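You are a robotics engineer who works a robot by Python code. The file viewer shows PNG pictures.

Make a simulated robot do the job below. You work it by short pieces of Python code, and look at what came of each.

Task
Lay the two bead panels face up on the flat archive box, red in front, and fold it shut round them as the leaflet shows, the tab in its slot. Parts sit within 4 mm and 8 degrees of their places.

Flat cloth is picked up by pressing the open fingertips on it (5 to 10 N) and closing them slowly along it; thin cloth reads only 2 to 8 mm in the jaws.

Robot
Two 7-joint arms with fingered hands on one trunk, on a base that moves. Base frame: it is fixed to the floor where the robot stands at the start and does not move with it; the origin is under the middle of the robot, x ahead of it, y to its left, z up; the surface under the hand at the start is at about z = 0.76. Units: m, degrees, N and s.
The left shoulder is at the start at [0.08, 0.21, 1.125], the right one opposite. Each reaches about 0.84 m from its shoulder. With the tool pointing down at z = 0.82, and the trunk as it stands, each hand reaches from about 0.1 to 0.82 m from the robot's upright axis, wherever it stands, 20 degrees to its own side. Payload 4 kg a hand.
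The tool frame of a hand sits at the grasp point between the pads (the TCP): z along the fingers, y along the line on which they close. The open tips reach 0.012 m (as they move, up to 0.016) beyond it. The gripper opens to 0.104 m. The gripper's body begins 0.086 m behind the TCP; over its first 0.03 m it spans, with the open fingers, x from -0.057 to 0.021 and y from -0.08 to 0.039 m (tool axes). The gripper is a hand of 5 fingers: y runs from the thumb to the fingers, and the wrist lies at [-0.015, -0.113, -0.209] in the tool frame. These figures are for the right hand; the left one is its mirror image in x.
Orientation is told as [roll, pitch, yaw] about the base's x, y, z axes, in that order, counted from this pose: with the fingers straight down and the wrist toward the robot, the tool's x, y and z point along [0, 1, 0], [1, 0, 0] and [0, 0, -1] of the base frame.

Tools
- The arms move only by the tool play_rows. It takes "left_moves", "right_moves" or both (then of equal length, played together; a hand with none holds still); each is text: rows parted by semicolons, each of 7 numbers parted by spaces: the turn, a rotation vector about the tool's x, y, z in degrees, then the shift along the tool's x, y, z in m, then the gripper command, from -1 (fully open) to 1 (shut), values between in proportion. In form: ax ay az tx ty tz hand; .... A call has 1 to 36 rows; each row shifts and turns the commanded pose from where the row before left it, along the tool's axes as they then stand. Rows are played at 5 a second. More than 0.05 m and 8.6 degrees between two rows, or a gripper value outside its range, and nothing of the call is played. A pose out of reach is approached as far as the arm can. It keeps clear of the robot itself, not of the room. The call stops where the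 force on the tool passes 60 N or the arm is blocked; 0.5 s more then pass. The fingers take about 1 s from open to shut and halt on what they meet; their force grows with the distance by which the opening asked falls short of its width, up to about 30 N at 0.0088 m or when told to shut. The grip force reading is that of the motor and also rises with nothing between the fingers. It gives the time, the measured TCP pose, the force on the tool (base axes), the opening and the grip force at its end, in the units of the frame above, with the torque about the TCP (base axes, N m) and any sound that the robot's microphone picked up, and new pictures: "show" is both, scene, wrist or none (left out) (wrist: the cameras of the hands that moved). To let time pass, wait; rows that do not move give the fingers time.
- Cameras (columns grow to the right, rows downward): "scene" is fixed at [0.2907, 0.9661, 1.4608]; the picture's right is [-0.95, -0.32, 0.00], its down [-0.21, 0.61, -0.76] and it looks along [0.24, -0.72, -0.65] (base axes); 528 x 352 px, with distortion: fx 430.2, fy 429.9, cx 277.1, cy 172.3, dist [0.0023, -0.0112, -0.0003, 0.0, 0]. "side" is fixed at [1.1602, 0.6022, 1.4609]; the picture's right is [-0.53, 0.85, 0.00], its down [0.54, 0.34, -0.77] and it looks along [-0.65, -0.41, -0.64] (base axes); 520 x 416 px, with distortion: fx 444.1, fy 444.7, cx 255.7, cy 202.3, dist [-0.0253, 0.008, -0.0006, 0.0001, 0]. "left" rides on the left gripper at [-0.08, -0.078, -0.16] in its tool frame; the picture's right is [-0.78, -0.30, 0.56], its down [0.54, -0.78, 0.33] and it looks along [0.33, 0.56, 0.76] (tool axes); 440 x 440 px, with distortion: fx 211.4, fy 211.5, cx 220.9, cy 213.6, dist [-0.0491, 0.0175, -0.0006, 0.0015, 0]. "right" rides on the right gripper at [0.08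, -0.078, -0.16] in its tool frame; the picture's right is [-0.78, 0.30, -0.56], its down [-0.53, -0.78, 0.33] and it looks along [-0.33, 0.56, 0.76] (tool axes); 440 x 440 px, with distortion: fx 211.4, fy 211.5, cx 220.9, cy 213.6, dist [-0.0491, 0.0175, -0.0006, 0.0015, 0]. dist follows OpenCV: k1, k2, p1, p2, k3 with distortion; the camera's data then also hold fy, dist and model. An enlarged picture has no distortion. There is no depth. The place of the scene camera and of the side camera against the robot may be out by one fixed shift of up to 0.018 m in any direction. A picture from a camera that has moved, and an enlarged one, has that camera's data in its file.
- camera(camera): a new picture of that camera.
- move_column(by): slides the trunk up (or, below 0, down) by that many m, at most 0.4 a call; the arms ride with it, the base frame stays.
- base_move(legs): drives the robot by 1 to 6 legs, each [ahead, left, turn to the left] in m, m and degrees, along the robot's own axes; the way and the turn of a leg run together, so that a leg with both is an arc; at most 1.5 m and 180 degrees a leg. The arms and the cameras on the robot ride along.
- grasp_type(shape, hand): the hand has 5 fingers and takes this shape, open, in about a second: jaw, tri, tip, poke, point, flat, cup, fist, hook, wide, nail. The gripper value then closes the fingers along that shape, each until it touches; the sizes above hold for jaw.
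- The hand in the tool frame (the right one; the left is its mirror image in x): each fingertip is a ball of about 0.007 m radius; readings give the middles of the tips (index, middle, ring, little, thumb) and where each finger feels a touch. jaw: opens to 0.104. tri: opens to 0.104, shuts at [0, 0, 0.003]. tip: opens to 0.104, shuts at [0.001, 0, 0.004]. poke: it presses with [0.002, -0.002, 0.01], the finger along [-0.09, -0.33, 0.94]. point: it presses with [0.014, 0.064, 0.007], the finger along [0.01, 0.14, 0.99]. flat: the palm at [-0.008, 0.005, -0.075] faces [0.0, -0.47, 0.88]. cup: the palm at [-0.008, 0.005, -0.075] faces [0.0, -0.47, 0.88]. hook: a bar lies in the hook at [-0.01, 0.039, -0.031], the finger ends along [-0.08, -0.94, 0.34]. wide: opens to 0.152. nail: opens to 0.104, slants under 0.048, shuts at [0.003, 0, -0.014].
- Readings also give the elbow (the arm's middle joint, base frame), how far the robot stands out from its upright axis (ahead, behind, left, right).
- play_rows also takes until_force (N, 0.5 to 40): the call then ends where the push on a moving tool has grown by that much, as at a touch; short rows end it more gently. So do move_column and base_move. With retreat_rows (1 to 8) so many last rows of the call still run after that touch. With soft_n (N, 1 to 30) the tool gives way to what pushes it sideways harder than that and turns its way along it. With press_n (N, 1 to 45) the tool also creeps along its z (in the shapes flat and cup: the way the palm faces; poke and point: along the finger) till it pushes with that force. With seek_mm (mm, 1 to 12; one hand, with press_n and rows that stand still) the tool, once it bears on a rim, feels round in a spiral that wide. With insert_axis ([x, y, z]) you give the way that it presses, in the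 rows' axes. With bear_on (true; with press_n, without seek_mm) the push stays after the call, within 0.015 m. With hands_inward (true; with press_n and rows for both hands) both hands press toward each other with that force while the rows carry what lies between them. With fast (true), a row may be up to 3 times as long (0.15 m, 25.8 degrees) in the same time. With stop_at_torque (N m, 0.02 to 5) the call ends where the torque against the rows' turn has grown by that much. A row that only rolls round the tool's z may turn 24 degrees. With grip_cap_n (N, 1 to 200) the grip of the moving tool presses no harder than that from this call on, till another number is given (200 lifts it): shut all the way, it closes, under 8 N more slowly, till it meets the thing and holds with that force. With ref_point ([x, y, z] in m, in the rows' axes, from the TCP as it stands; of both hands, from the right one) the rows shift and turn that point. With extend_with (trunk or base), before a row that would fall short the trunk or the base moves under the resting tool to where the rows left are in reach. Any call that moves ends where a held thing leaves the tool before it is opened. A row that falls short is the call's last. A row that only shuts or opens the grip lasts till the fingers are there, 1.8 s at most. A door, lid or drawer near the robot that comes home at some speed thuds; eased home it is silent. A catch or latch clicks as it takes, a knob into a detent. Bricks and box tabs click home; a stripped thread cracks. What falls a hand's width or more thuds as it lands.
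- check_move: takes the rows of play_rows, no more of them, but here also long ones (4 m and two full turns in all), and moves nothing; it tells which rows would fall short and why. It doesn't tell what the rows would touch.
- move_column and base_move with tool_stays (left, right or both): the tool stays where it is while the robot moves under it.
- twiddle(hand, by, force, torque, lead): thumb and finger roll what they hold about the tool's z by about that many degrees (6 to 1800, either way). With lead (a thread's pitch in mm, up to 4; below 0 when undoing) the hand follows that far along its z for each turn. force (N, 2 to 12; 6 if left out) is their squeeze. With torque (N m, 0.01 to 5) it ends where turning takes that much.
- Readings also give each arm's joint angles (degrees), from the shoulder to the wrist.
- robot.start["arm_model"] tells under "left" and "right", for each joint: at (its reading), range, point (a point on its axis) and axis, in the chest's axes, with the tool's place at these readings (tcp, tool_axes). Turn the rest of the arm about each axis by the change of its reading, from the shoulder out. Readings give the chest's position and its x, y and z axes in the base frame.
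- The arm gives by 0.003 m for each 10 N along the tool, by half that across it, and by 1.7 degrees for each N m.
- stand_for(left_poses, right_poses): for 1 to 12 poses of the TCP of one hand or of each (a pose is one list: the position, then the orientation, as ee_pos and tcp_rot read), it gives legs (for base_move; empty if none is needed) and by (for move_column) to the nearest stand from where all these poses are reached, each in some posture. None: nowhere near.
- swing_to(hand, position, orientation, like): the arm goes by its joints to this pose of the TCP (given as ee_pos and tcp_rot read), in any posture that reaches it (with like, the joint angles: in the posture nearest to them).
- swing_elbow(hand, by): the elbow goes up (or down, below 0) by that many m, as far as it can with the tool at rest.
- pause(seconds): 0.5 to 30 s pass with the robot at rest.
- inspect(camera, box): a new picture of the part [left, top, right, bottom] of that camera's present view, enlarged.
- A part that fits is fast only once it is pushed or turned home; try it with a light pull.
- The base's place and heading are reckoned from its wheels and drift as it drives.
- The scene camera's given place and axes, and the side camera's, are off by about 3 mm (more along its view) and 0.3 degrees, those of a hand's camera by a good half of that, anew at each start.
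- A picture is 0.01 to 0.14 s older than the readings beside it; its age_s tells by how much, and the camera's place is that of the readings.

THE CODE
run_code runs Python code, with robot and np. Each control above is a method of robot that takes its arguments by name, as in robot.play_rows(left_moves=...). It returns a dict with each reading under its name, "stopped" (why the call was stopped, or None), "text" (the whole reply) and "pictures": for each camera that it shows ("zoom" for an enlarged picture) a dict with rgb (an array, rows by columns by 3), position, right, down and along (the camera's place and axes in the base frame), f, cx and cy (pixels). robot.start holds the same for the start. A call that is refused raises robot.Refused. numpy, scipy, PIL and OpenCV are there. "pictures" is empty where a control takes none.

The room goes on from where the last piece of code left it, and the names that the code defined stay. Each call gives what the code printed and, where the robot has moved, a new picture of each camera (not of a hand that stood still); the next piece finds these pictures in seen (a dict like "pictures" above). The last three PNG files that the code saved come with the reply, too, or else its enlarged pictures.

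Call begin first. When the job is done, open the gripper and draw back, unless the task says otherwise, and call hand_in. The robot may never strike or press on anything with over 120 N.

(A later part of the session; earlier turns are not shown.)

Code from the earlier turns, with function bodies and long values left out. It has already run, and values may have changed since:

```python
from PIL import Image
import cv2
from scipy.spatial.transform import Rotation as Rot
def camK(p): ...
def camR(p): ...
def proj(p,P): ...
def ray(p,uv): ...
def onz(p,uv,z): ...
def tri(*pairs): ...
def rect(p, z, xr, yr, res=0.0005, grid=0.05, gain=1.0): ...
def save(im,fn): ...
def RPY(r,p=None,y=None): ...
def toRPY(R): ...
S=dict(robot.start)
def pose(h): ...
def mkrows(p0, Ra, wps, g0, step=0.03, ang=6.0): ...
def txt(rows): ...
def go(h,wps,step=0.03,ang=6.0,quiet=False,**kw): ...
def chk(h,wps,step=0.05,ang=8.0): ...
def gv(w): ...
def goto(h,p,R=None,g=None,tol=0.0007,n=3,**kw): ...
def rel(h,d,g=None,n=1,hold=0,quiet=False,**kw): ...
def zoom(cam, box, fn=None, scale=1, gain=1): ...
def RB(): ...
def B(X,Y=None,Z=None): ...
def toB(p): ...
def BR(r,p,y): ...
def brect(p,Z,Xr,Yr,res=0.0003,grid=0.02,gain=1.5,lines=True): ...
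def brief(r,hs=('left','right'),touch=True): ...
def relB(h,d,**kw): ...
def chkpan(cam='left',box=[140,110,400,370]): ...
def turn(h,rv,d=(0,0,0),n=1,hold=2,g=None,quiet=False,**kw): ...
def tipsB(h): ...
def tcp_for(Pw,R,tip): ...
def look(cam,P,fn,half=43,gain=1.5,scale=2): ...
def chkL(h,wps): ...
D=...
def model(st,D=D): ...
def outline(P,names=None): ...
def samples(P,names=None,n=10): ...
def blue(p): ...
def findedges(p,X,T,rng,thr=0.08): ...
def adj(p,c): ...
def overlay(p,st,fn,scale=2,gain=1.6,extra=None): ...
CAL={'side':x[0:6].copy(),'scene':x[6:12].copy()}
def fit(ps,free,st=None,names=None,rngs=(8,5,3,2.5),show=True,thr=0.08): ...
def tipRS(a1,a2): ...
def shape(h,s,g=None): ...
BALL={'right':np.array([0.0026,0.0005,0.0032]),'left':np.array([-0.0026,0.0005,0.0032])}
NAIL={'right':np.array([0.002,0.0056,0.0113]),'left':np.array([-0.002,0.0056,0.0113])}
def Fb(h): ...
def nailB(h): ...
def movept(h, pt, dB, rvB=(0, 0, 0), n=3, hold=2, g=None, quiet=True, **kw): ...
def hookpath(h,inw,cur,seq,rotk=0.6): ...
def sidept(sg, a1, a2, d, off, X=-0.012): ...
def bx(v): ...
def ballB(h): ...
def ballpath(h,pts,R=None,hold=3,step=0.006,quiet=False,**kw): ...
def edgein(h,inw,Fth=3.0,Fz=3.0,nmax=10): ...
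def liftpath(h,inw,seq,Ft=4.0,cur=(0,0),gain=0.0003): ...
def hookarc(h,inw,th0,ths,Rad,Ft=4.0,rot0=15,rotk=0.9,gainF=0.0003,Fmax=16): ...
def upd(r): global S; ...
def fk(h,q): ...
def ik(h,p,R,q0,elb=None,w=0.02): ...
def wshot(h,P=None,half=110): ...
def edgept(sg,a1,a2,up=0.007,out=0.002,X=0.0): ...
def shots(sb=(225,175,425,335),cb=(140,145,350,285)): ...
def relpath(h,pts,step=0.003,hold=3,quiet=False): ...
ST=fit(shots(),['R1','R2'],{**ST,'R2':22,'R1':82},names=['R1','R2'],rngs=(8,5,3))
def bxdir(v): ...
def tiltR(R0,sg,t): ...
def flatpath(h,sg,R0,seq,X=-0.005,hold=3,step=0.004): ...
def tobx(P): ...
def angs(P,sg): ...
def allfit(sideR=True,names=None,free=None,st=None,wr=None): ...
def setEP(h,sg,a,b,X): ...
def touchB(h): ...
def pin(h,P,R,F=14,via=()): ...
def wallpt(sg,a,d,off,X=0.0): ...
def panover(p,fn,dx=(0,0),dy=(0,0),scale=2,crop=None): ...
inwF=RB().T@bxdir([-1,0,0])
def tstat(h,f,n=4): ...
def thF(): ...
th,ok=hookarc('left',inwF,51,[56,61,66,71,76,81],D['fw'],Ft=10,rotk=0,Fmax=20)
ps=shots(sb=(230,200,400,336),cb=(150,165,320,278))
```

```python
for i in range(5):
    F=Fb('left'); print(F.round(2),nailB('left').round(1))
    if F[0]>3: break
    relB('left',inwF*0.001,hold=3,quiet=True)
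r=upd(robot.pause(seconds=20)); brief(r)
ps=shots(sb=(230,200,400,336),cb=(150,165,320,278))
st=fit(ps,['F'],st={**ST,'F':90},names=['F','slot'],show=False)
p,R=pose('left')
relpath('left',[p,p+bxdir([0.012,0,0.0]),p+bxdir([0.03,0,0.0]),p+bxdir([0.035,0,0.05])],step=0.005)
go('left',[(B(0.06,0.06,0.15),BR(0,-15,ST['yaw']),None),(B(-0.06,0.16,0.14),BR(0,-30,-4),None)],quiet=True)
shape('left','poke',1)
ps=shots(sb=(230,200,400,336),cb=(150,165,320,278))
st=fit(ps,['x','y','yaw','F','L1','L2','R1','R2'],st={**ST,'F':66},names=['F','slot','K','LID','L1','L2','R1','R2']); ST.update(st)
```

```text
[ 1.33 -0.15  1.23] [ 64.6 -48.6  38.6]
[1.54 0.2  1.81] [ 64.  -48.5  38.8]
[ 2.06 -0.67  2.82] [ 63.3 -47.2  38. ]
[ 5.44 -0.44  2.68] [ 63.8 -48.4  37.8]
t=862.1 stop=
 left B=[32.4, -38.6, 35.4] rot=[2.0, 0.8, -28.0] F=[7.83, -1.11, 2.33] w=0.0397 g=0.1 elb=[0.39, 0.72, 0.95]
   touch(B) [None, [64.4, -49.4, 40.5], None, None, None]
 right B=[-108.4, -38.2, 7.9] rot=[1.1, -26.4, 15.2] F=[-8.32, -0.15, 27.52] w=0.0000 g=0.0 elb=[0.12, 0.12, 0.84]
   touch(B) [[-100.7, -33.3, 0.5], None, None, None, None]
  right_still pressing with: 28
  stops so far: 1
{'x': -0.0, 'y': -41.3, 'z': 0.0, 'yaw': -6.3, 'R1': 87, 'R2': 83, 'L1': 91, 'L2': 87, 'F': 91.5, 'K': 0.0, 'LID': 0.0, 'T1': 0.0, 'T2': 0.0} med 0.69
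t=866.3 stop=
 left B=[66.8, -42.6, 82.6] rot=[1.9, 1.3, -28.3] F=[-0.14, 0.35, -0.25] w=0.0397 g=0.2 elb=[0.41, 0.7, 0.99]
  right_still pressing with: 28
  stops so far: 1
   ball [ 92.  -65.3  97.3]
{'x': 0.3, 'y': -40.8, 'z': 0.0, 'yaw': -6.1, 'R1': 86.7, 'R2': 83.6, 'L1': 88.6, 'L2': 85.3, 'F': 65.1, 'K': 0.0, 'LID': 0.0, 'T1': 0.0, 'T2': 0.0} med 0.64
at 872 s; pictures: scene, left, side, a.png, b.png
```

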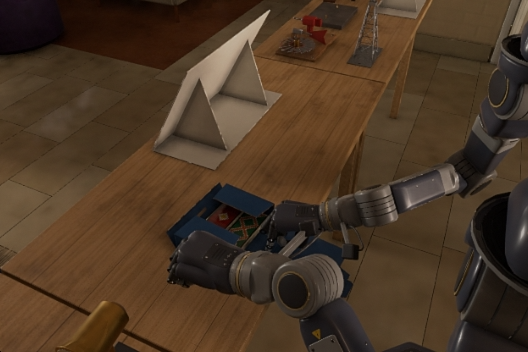

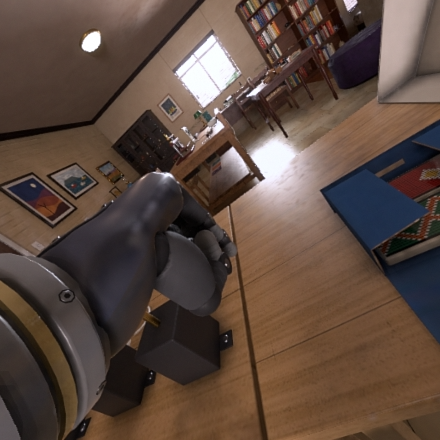

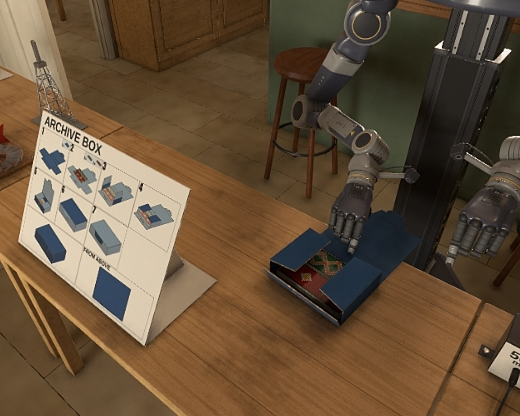

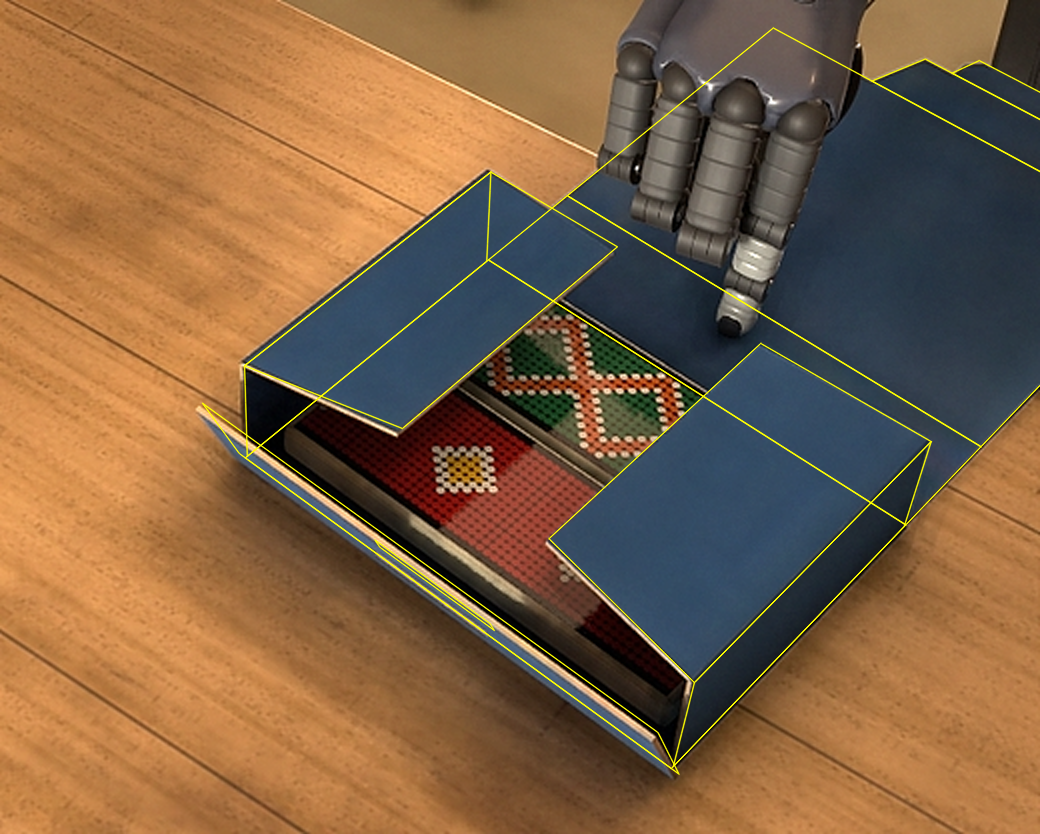

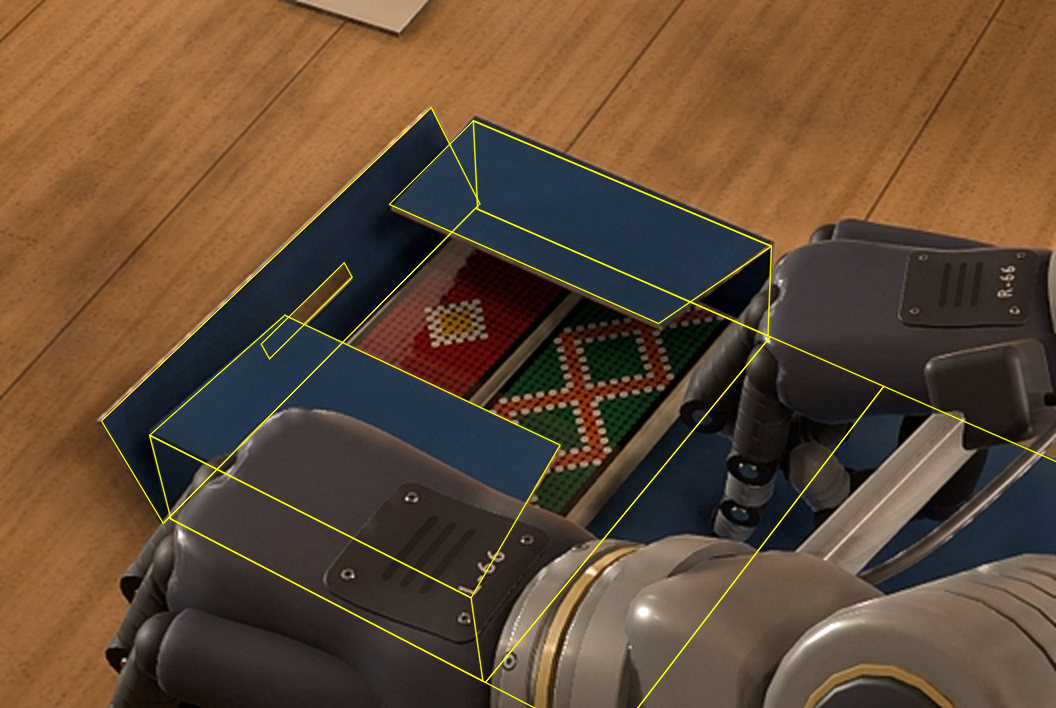

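```python
Rl=BR(10,-25,ST['yaw']-25)
ballpath('left',[B(-0.02,0.06,0.14),bx([0.028,-0.004,0.10]),bx([0.028,-0.004,0.065])],Rl,step=0.02)
print(tipsB('left').round(1))
pl=wshot('left',bx([0,0,0.02]),110)
sl=fit([pl],['x','y','yaw'],names=['F','slot','L2','R2'],show=False)
def bxrect(p,st,Z,Xr=(-0.08,0.09),Yr=(-0.06,0.06),res=0.0002,gain=2.0,fn='a.png'):
    xs=np.arange(Xr[1],Xr[0],-res); ys=np.arange(Yr[1],Yr[0],-res); X,Y=np.meshgrid(xs,ys,indexing='ij')
    Rz=Rot.from_euler('z',st['yaw'],degrees=True).as_matrix()
    uv=proj(p,B(np.stack([X,Y,np.full_like(X,Z)],-1)@Rz.T+[st['x'],st['y'],0])).astype(np.float32)
    im=np.clip(cv2.remap(np.ascontiguousarray(p['rgb']),uv[...,0],uv[...,1],cv2.INTER_CUBIC).astype(float)*gain,0,255).astype(np.uint8)
    for x in (0.058,0.03,0.002,-0.002,-0.03,-0.058,D['a'],-D['a']):
        r=int(round((Xr[1]-x)/res)); im[r,::3]=(0,255,255)
    im[::3,int(round(Yr[1]/res))]=(0,255,255)
    return im
Image.fromarray(np.hstack([bxrect(pl,sl,0.0135),bxrect(pl,sl,0.0015)])).save('a.png')
overlay(pl,sl,'b.png')
```

```text
t=875.6 stop=
 left B=[26.9, -46.3, 66.4] rot=[9.7, -24.8, -30.6] F=[0.03, -0.2, -0.12] w=0.0001 g=0.1 elb=[0.33, 0.75, 0.91]
  right_still pressing with: 28
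  stops so far: 1
   ball [ 26.8 -49.3  63.6]
[[ 26.8 -49.3  63.6]
 [  7.3 -33.6 108.4]
 [  6.3 -16.8 117.2]
 [  9.   -4.9 123.1]
 [  2.9 -47.9 101.3]]
{'x': -0.8, 'y': -43.3, 'z': 0.0, 'yaw': -7.0, 'R1': 86.7, 'R2': 83.6, 'L1': 88.6, 'L2': 85.3, 'F': 65.1, 'K': 0.0, 'LID': 0.0, 'T1': 0.0, 'T2': 0.0} med 0.61
at 876 s; pictures: scene, left, side, a.png, b.png
```

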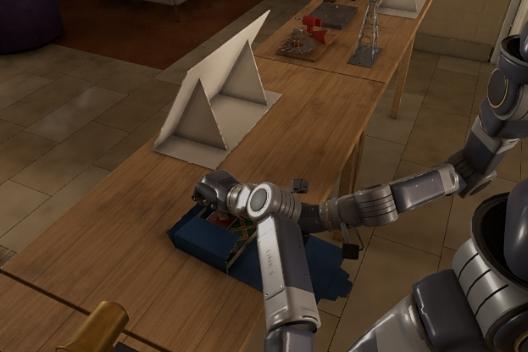

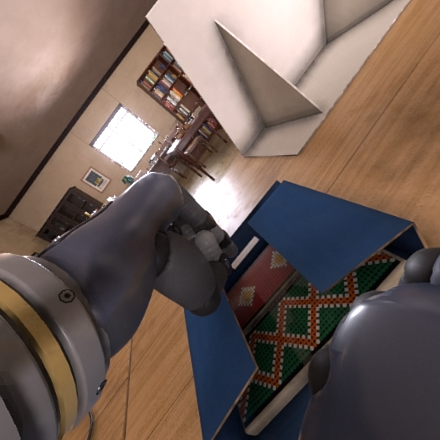

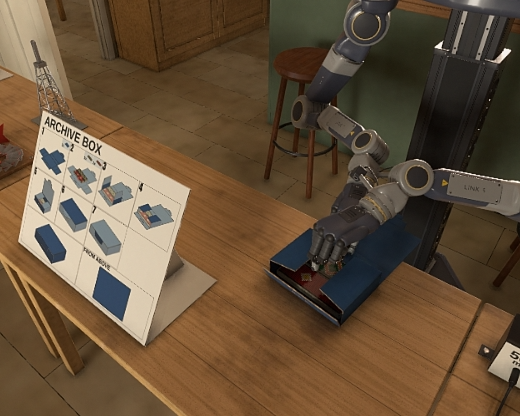

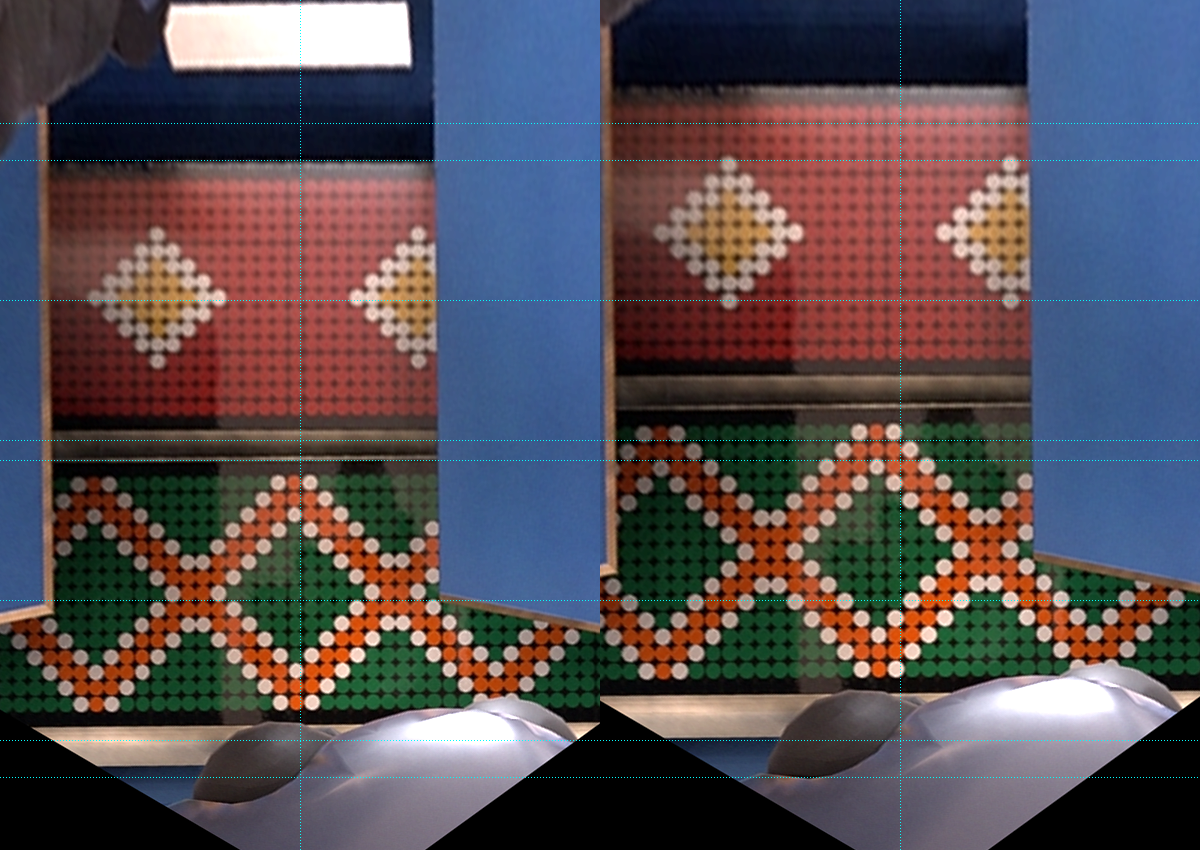

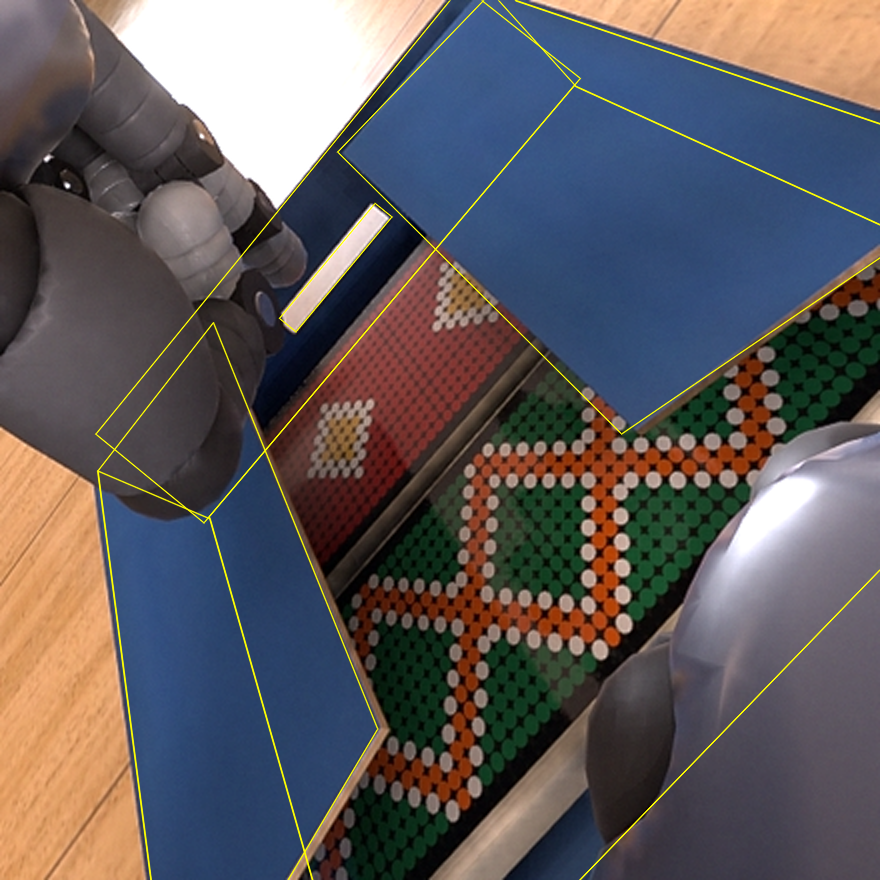

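```python
ims=[bxrect(p,ST,0.0135,gain=1.8) for p in ps]
Image.fromarray(np.hstack(ims)).save('a.png')
Image.fromarray(np.hstack([bxrect(p,ST,0.0015,Xr=(-0.12,0.05),Yr=(-0.11,0.01),gain=2.5) for p in ps])).save('b.png')
```

```text
at 876 s; pictures: a.png, b.png
```

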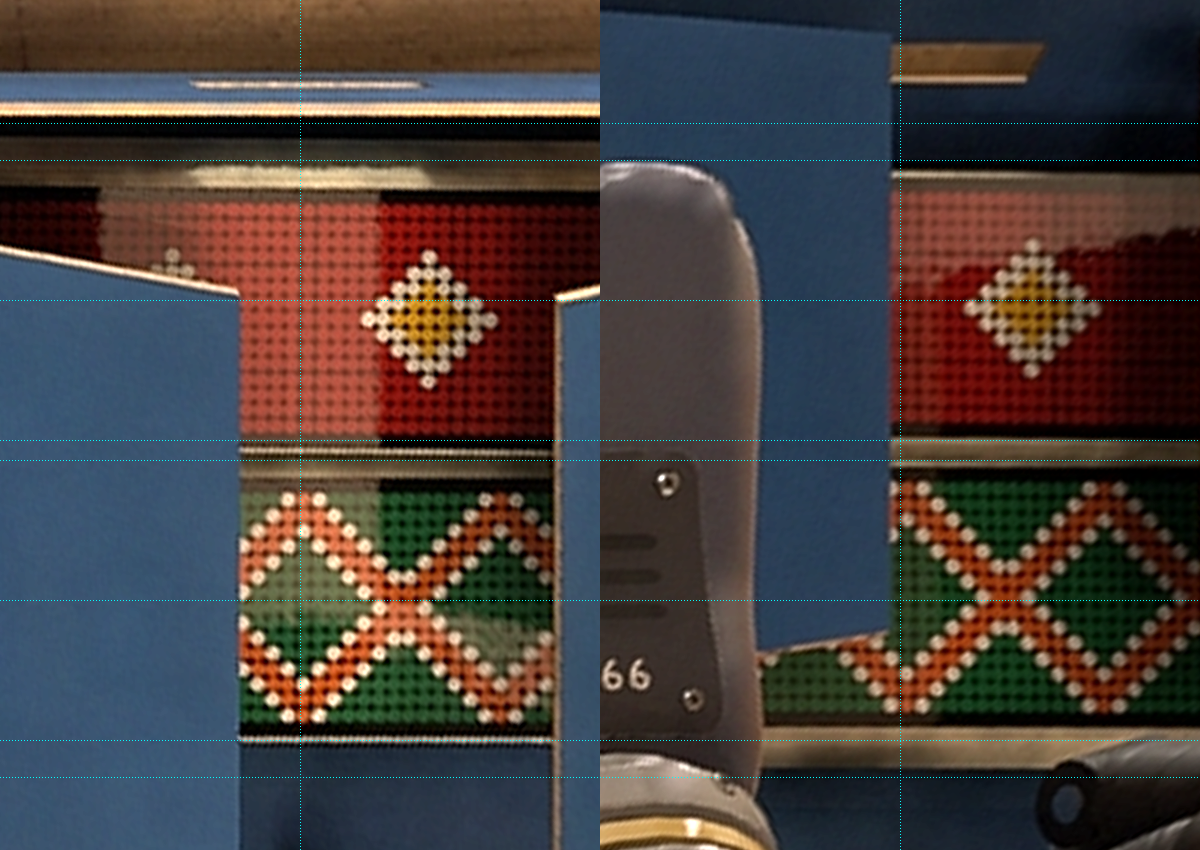

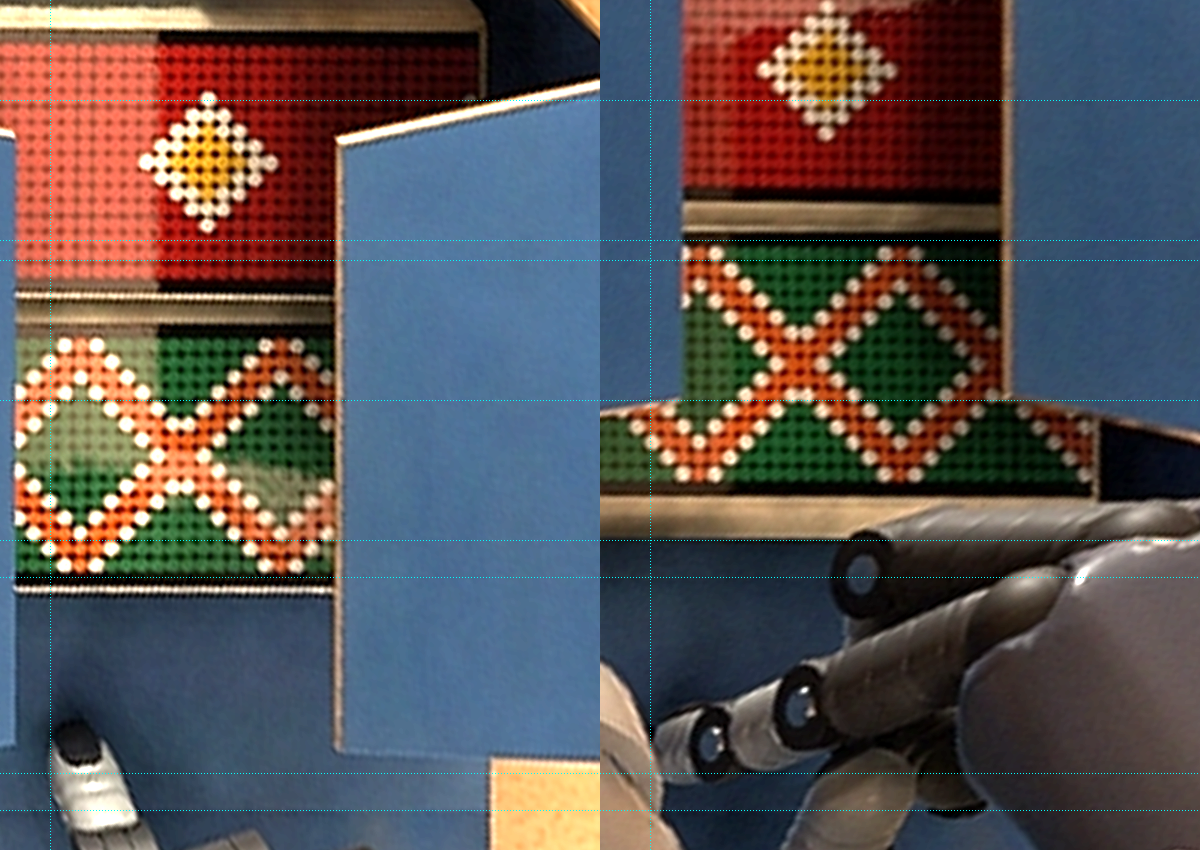

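```python
ballpath('left',[bx([0.026,-0.002,0.03])],Rl,step=0.01)
r=relB('left',[0,0,-0.012],n=12,hold=0,until_force=2.0,quiet=True)
relB('left',[0,0,0],hold=3)
def diam(p,st,Z=0.0148,near=(0.028,-0.026)):
    res=0.0002; xs=np.arange(near[0]+0.02,near[0]-0.02,-res); ys=np.arange(near[1]+0.02,near[1]-0.02,-res); X,Y=np.meshgrid(xs,ys,indexing='ij')
    Rz=Rot.from_euler('z',st['yaw'],degrees=True).as_matrix()
    uv=proj(p,B(np.stack([X,Y,np.full_like(X,Z)],-1)@Rz.T+[st['x'],st['y'],0])).astype(np.float32)
    im=cv2.remap(np.ascontiguousarray(p['rgb']),uv[...,0],uv[...,1],cv2.INTER_CUBIC).astype(float)
    g=im[...,1]; m=(g>0.6*np.percentile(g,99))&(im[...,0]>im[...,2]*0.95)&(np.abs(X-near[0])+np.abs(Y-near[1])<0.019)
    return np.array([X[m].mean(),Y[m].mean()])*1000
pl0=wshot('left',bx([0.01,0,0.015]),80); Image.fromarray(bxrect(pl0,ST,0.0148)).save('a.png')
s0=look('side',bx([0.02,0,0.015]),'b.png',43,1.6)
print(Fb('left'),S.get('left_touch'),S['left_fingertips'][0])
```

```text
t=877.2 stop=
 left B=[26.9, -43.2, 32.2] rot=[10.3, -25.4, -31.4] F=[-0.12, -0.0, 0.05] w=0.0001 g=0.0 elb=[0.31, 0.76, 0.89]
  right_still pressing with: 28
  stops so far: 1
   ball [ 26.7 -46.3  29.4]
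t=880.7 stop=
 left B=[26.8, -43.4, 23.7] rot=[10.3, -25.3, -31.4] F=[0.01, -0.02, 0.53] w=0.0001 g=0.0 elb=[0.31, 0.76, 0.89]
   touch(B) [[28.3, -45.3, 13.7], None, None, None, None]
  right_still pressing with: 28
  stops so far: 1
[ 0.01201934 -0.01885565  0.53      ] [[-0.0027, -0.0022, 0.0097], None, None, None, None] [-0.0025, 0.0009, 0.003]
at 881 s; pictures: scene, left, side, a.png, b.png
```

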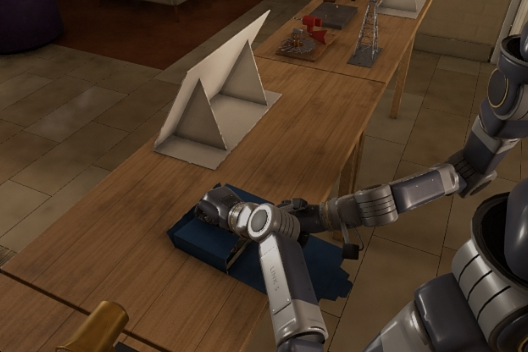

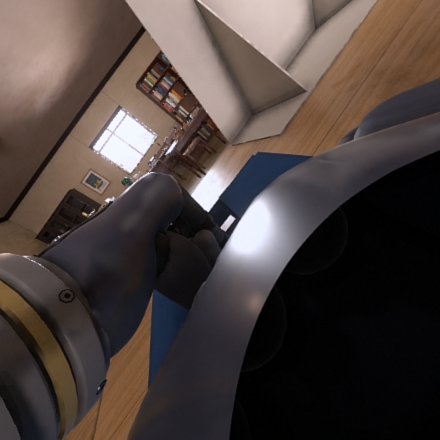

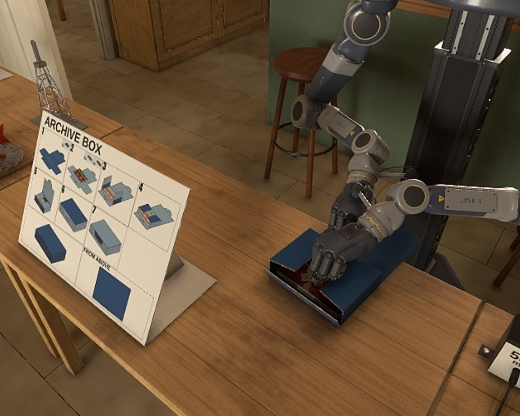

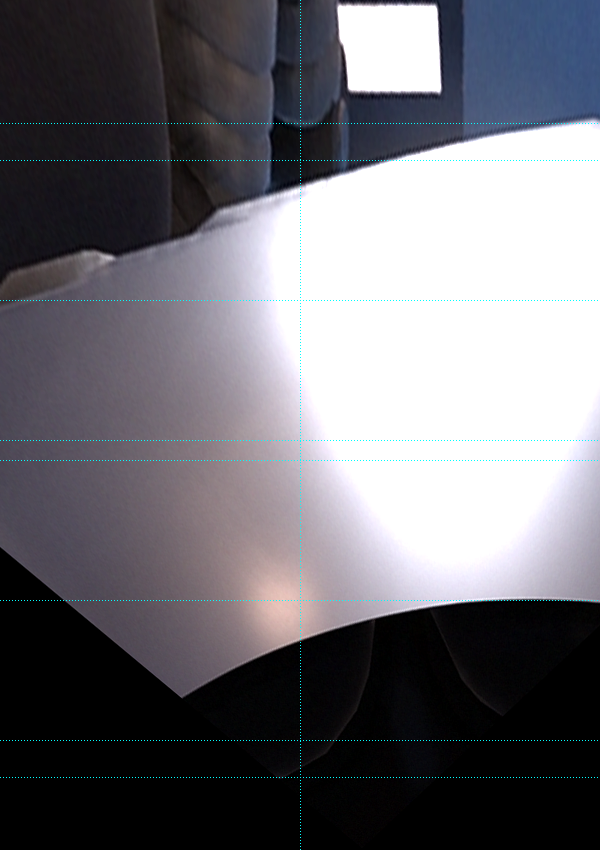

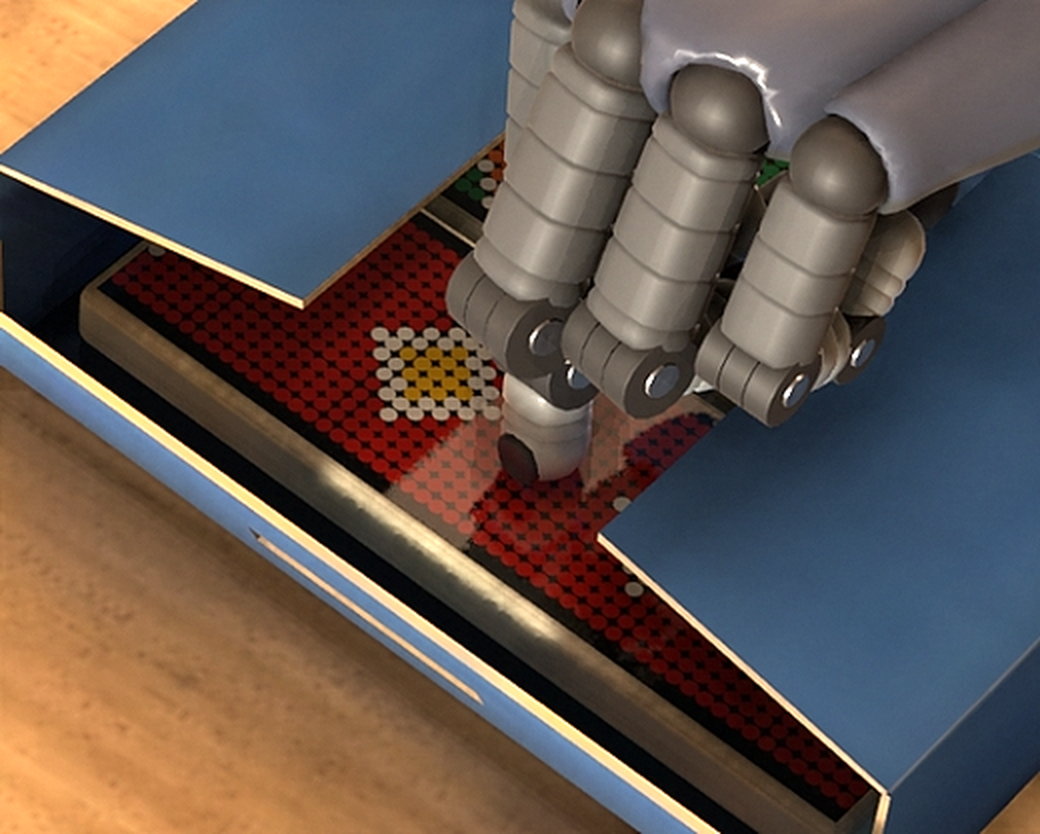

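```python
def dm(): return diam(adj(look('side',bx([0.02,0,0.015]),None,43),CAL['side']),ST).round(2)
d0=dm(); print(d0)
relB('left',[0,0,-0.0008],hold=2,quiet=True)
for i in range(6):
    relB('left',-inwF*0.001+[0,0,-np.clip((2.5-Fb('left')[2])*0.0003,-0.0004,0.0005)],hold=2,quiet=True)
    d=dm(); print(Fb('left').round(2),ballB('left').round(1),d)
    if d[0]-d0[0]>2.0: break
```

```text
[ 28.41 -24.41]
[-0.5  -0.04  2.55] [ 27.3 -44.2  20.7] [ 27.51 -24.24]
[-1.19  0.37  2.68] [ 28.9 -44.7  20.6] [ 27.51 -23.21]
[-0.62 -0.04  3.58] [ 30.7 -47.4  19.7] [ 28.54 -23.14]
[0.19 0.63 2.83] [ 29.6 -46.5  20.1] [ 26.93 -23.17]
[-0.91  0.27  2.27] [ 30.8 -46.9  20.8] [ 27.61 -23.15]
[-1.35  0.67  2.48] [ 32.8 -46.4  21.4] [ 27.52 -23.44]
at 887 s; pictures: scene, left, side, 921_zoom.png, 924_zoom.png, 927_zoom.png
```

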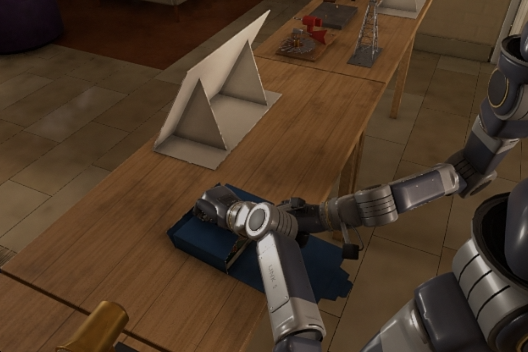

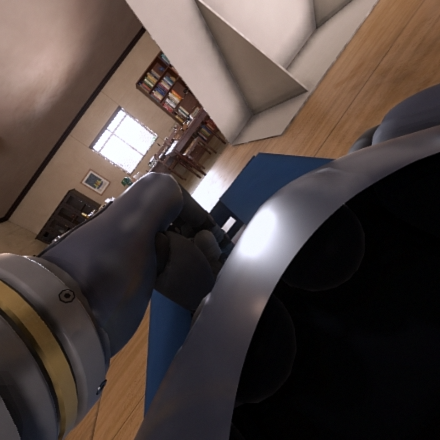

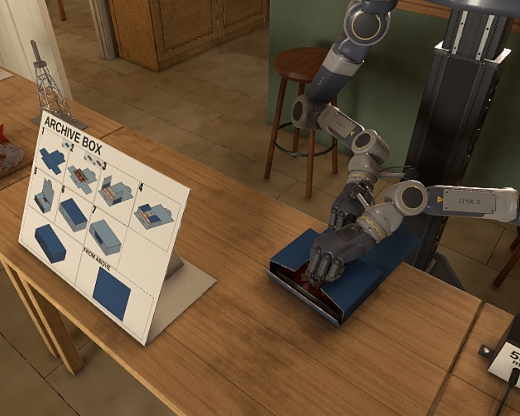

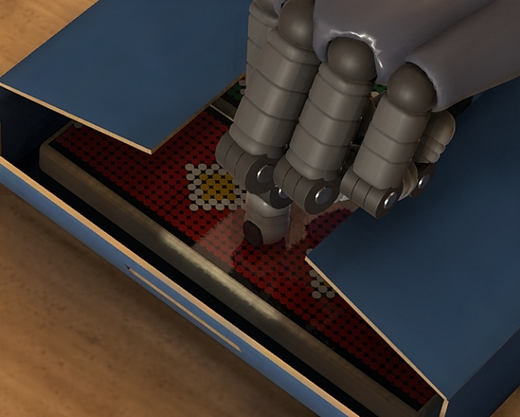

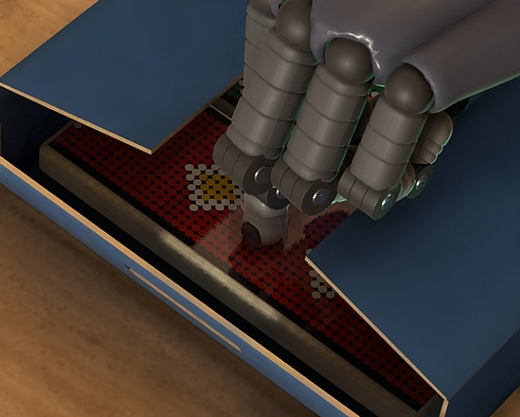

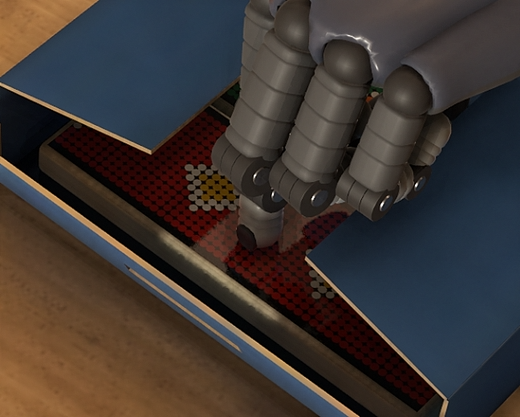

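```python
p,R=pose('left')
go('left',[(p+[0,0,0.07],R,None),(p+[0,0,0.09],BR(6,0,ST['yaw']),None)],step=0.015)
p,R=pose('right')
go('right',[(p+[0,0,0.02],R,None),(B(-0.11,-0.12,0.08),R,None),(B(-0.09,-0.22,0.10),R,None)],step=0.02)
Rl=BR(0,0,ST['yaw'])
ballpath('left',[bx([-0.008,-0.010,0.07]),bx([-0.008,-0.010,0.035])],Rl,step=0.015)
print(tipsB('left').round(1))
pl=wshot('left',bx([0,0,0.02]),100); Image.fromarray(np.clip(pl['rgb']*1.6,0,255).astype(np.uint8)).resize((880,880),Image.LANCZOS).save('a.png')
look('side',bx([0.0,0,0.03]),'b.png',50,1.5)
```

```text
t=889.1 stop=
 left B=[31.4, -45.7, 112.1] rot=[5.8, 0.2, -6.2] F=[-1.05, 0.39, -0.3] w=0.0001 g=0.1 elb=[0.41, 0.67, 0.98]
  right_still pressing with: 28
  stops so far: 1
t=891.9 stop=
 right B=[-87.2, -221.0, 85.9] rot=[0.3, -25.1, 15.0] F=[-0.03, 0.3, 0.8] w=0.0000 g=0.1 elb=[0.07, -0.01, 0.96]
  stops so far: 1
t=894.6 stop=
 left B=[-7.6, -45.5, 38.1] rot=[0.2, 0.3, -6.2] F=[-0.06, -0.16, 0.06] w=0.0001 g=0.2 elb=[0.37, 0.7, 0.92]
  stops so far: 1
   ball [ -6.4 -47.3  34.9]
[[ -6.4 -47.3  34.9]
 [-10.  -36.5  85.2]
 [-13.  -20.3  94.7]
 [-12.5  -7.7  99.7]
 [-11.5 -52.   79.8]]
at 895 s; pictures: scene, right, left, side, a.png, b.png
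```

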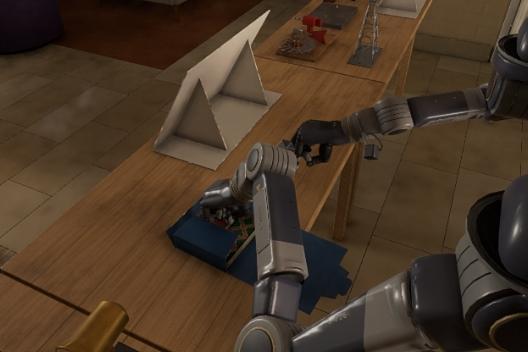

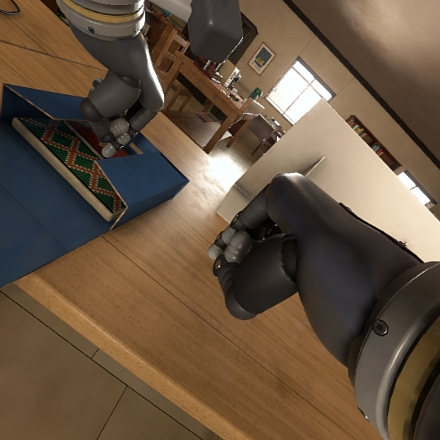

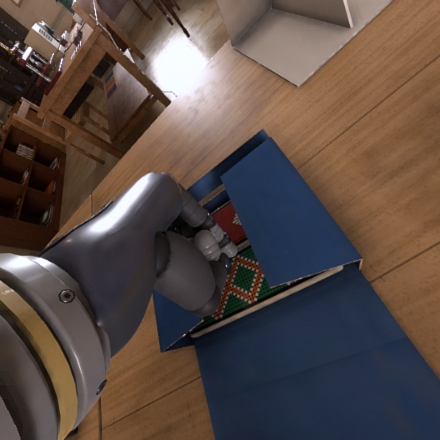

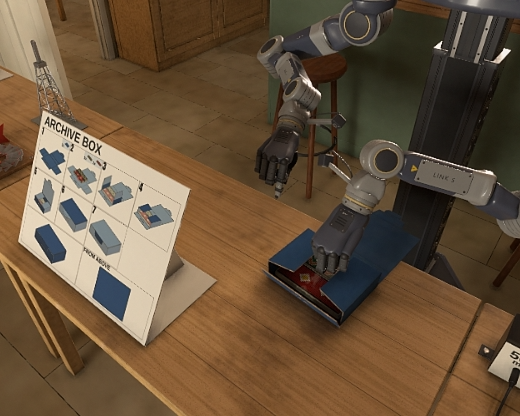

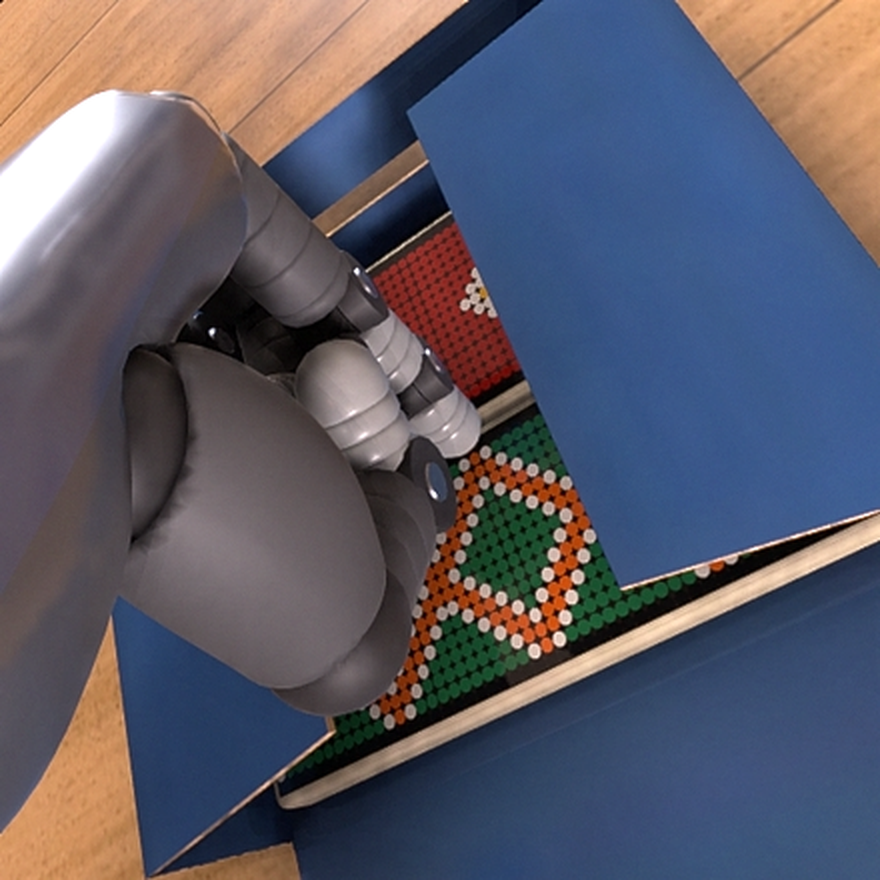

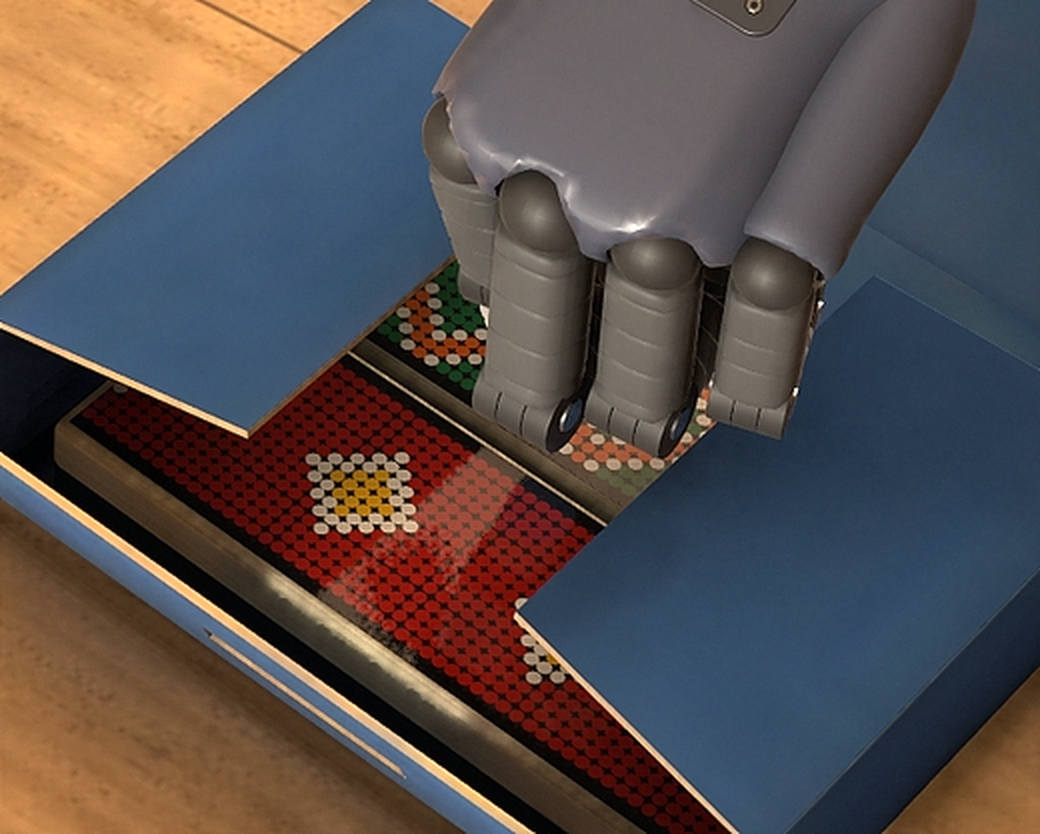

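```python
ps=shots(sb=(230,200,400,336),cb=(150,165,320,278))
st=fit(ps,['x','y','yaw'],names=['F','slot','K','LID','L1','R1','R2'],show=False); ST.update(st)
ubox=None
def sidez():
    c=robot.camera(camera='side')['pictures']['side']; return adj(zoom('side',(262,240,348,309)),CAL['side'])
def rectp(p,near,Z,half=0.012,res=0.0001):
    xs=np.arange(near[0]+half,near[0]-half,-res); ys=np.arange(near[1]+half,near[1]-half,-res); X,Y=np.meshgrid(xs,ys,indexing='ij')
    Rz=Rot.from_euler('z',ST['yaw'],degrees=True).as_matrix()
    uv=proj(p,B(np.stack([X,Y,np.full_like(X,Z)],-1)@Rz.T+[ST['x'],ST['y'],0])).astype(np.float32)
    return cv2.remap(np.ascontiguousarray(p['rgb']),uv[...,0],uv[...,1],cv2.INTER_CUBIC)[...,1].astype(np.float32)
def track(p0,p1,near,Z):
    T=rectp(p0,near,Z,0.011); I=rectp(p1,near,Z,0.018); m=cv2.matchTemplate(I,T,cv2.TM_CCOEFF_NORMED); _,v,_,l=cv2.minMaxLoc(m)
    return np.array([-(l[1]-70)*0.1,-(l[0]-70)*0.1,round(v,2)])
s0=sidez()
ballpath('left',[bx([-0.008,-0.004,0.027])],Rl,step=0.01,quiet=True)
r=relB('left',[0,0,-0.008],n=10,hold=0,until_force=1.5,quiet=True)
relB('left',[0,0,0],hold=3)
for i in range(12):
    relB('left',-inwF*0.001+[0,0,-np.clip((1.8-Fb('left')[2])*0.0004,-0.0004,0.0006)],hold=2,quiet=True)
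    s1=sidez(); d=track(s0,s1,(0.032,-0.029),0.0148); e=track(s0,s1,(0.056,-0.030),0.054)
    print(Fb('left').round(2),(tobx(pose('left')[0]+pose('left')[1]@BALL['left'])*1000).round(1),d,e)
    if d[0]>1.6: break
Image.fromarray(np.clip(s1['rgb']*1.6,0,255).astype(np.uint8)).resize((1040,834),Image.LANCZOS).save('a.png')
```

```text
{'x': 2.7, 'y': -42.4, 'z': 0.0, 'yaw': -5.5, 'R1': 86.7, 'R2': 83.6, 'L1': 88.6, 'L2': 85.3, 'F': 65.1, 'K': 0.0, 'LID': 0.0, 'T1': 0.0, 'T2': 0.0} med 0.69
t=898.5 stop=
 left B=[-7.4, -43.6, 26.6] rot=[-0.1, -0.3, -6.4] F=[0.03, 0.06, 0.05] w=0.0001 g=0.1 elb=[0.36, 0.71, 0.92]
  stops so far: 1
[-0.47  0.33  0.97] [-7.4 -4.9 22.6] [0. 0. 1.] [0. 0. 1.]
[-0.42  0.19  1.79] [-7.2 -3.8 22.3] [0.1 0.  1. ] [0.1 0.  1. ]
[-0.66 -0.08  1.52] [-7.1 -3.5 21.9] [0.1 0.  1. ] [0.1 0.  1. ]
[-1.07 -0.02  0.66] [-5.2 -3.8 22.6] [5.5  0.6  0.99] [0.2  0.   0.99]
at 902 s; pictures: scene, left, side, a.png
```

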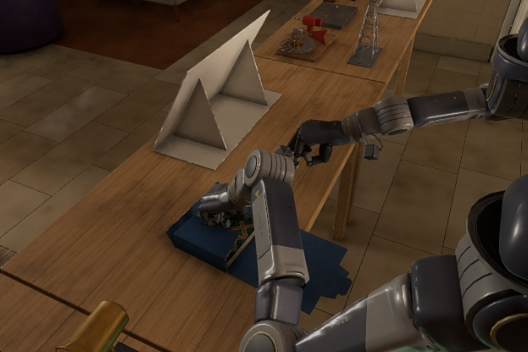

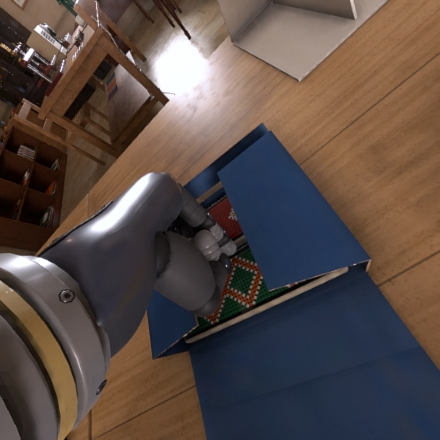

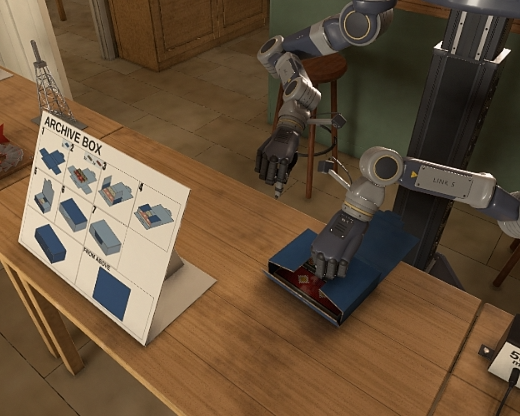

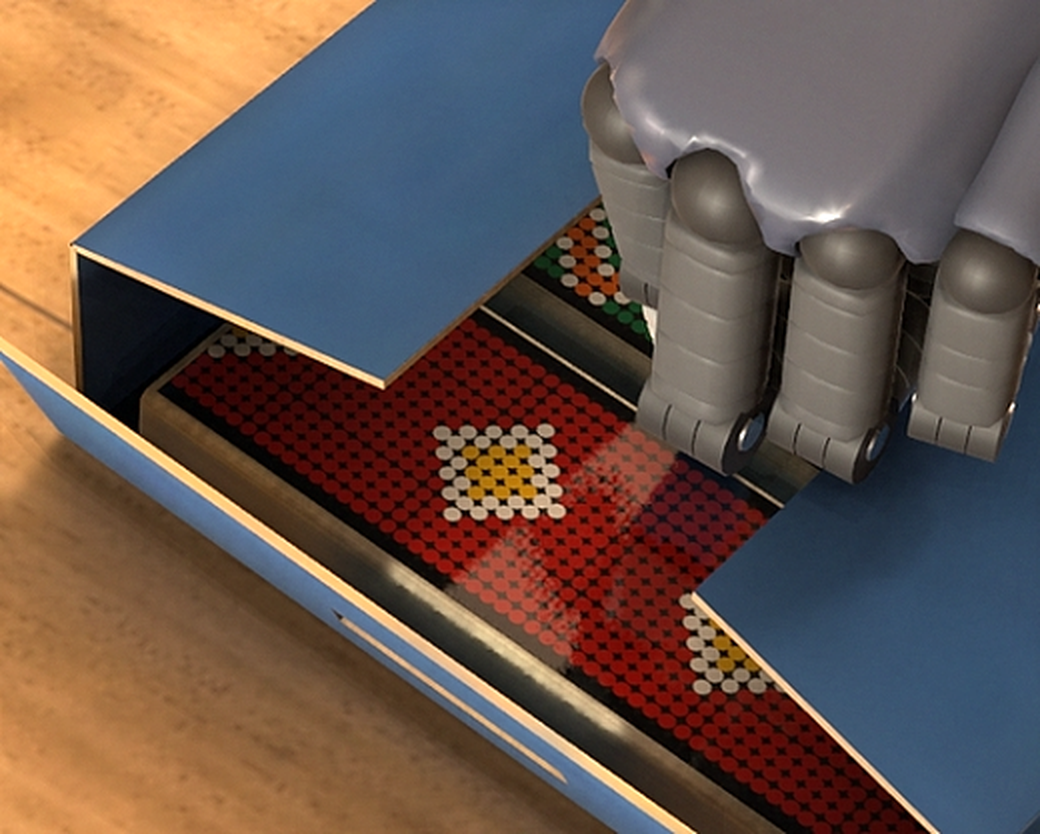

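```python
p,R=pose('left')
go('left',[(p+[0,0,0.07],R,None),(B(-0.03,0.08,0.14),BR(0,-15,-6),None),(B(-0.06,0.17,0.14),BR(0,-30,-4),None)],step=0.025)
def panels(show=True):
    ps=shots(sb=(230,200,400,336),cb=(150,165,320,278))
    st=fit(ps,['x','y','yaw','F','L1','L2','R1','R2'],names=['F','slot','K','LID','L1','L2','R1','R2'],show=False); ST.update(st)
    Image.fromarray(np.hstack([bxrect(p,ST,0.0148,gain=1.8) for p in ps])).save('a.png'); return ps
ps=panels(); overlay(ps[0],ST,'b.png'); overlay(ps[1],ST,'c.png')
```

```text
t=904.9 stop=
 left B=[-61.4, 169.7, 137.5] rot=[-0.3, -30.1, -3.6] F=[-0.39, -0.14, -0.2] w=0.0001 g=0.0 elb=[0.15, 0.82, 0.86]
  stops so far: 1
{'x': 3.4, 'y': -42.3, 'z': 0.0, 'yaw': -5.5, 'R1': 87.8, 'R2': 81.7, 'L1': 86.0, 'L2': 85.2, 'F': 65.6, 'K': 0.0, 'LID': 0.0, 'T1': 0.0, 'T2': 0.0} med 0.64
at 905 s; pictures: scene, left, side, a.png, b.png, c.png
```

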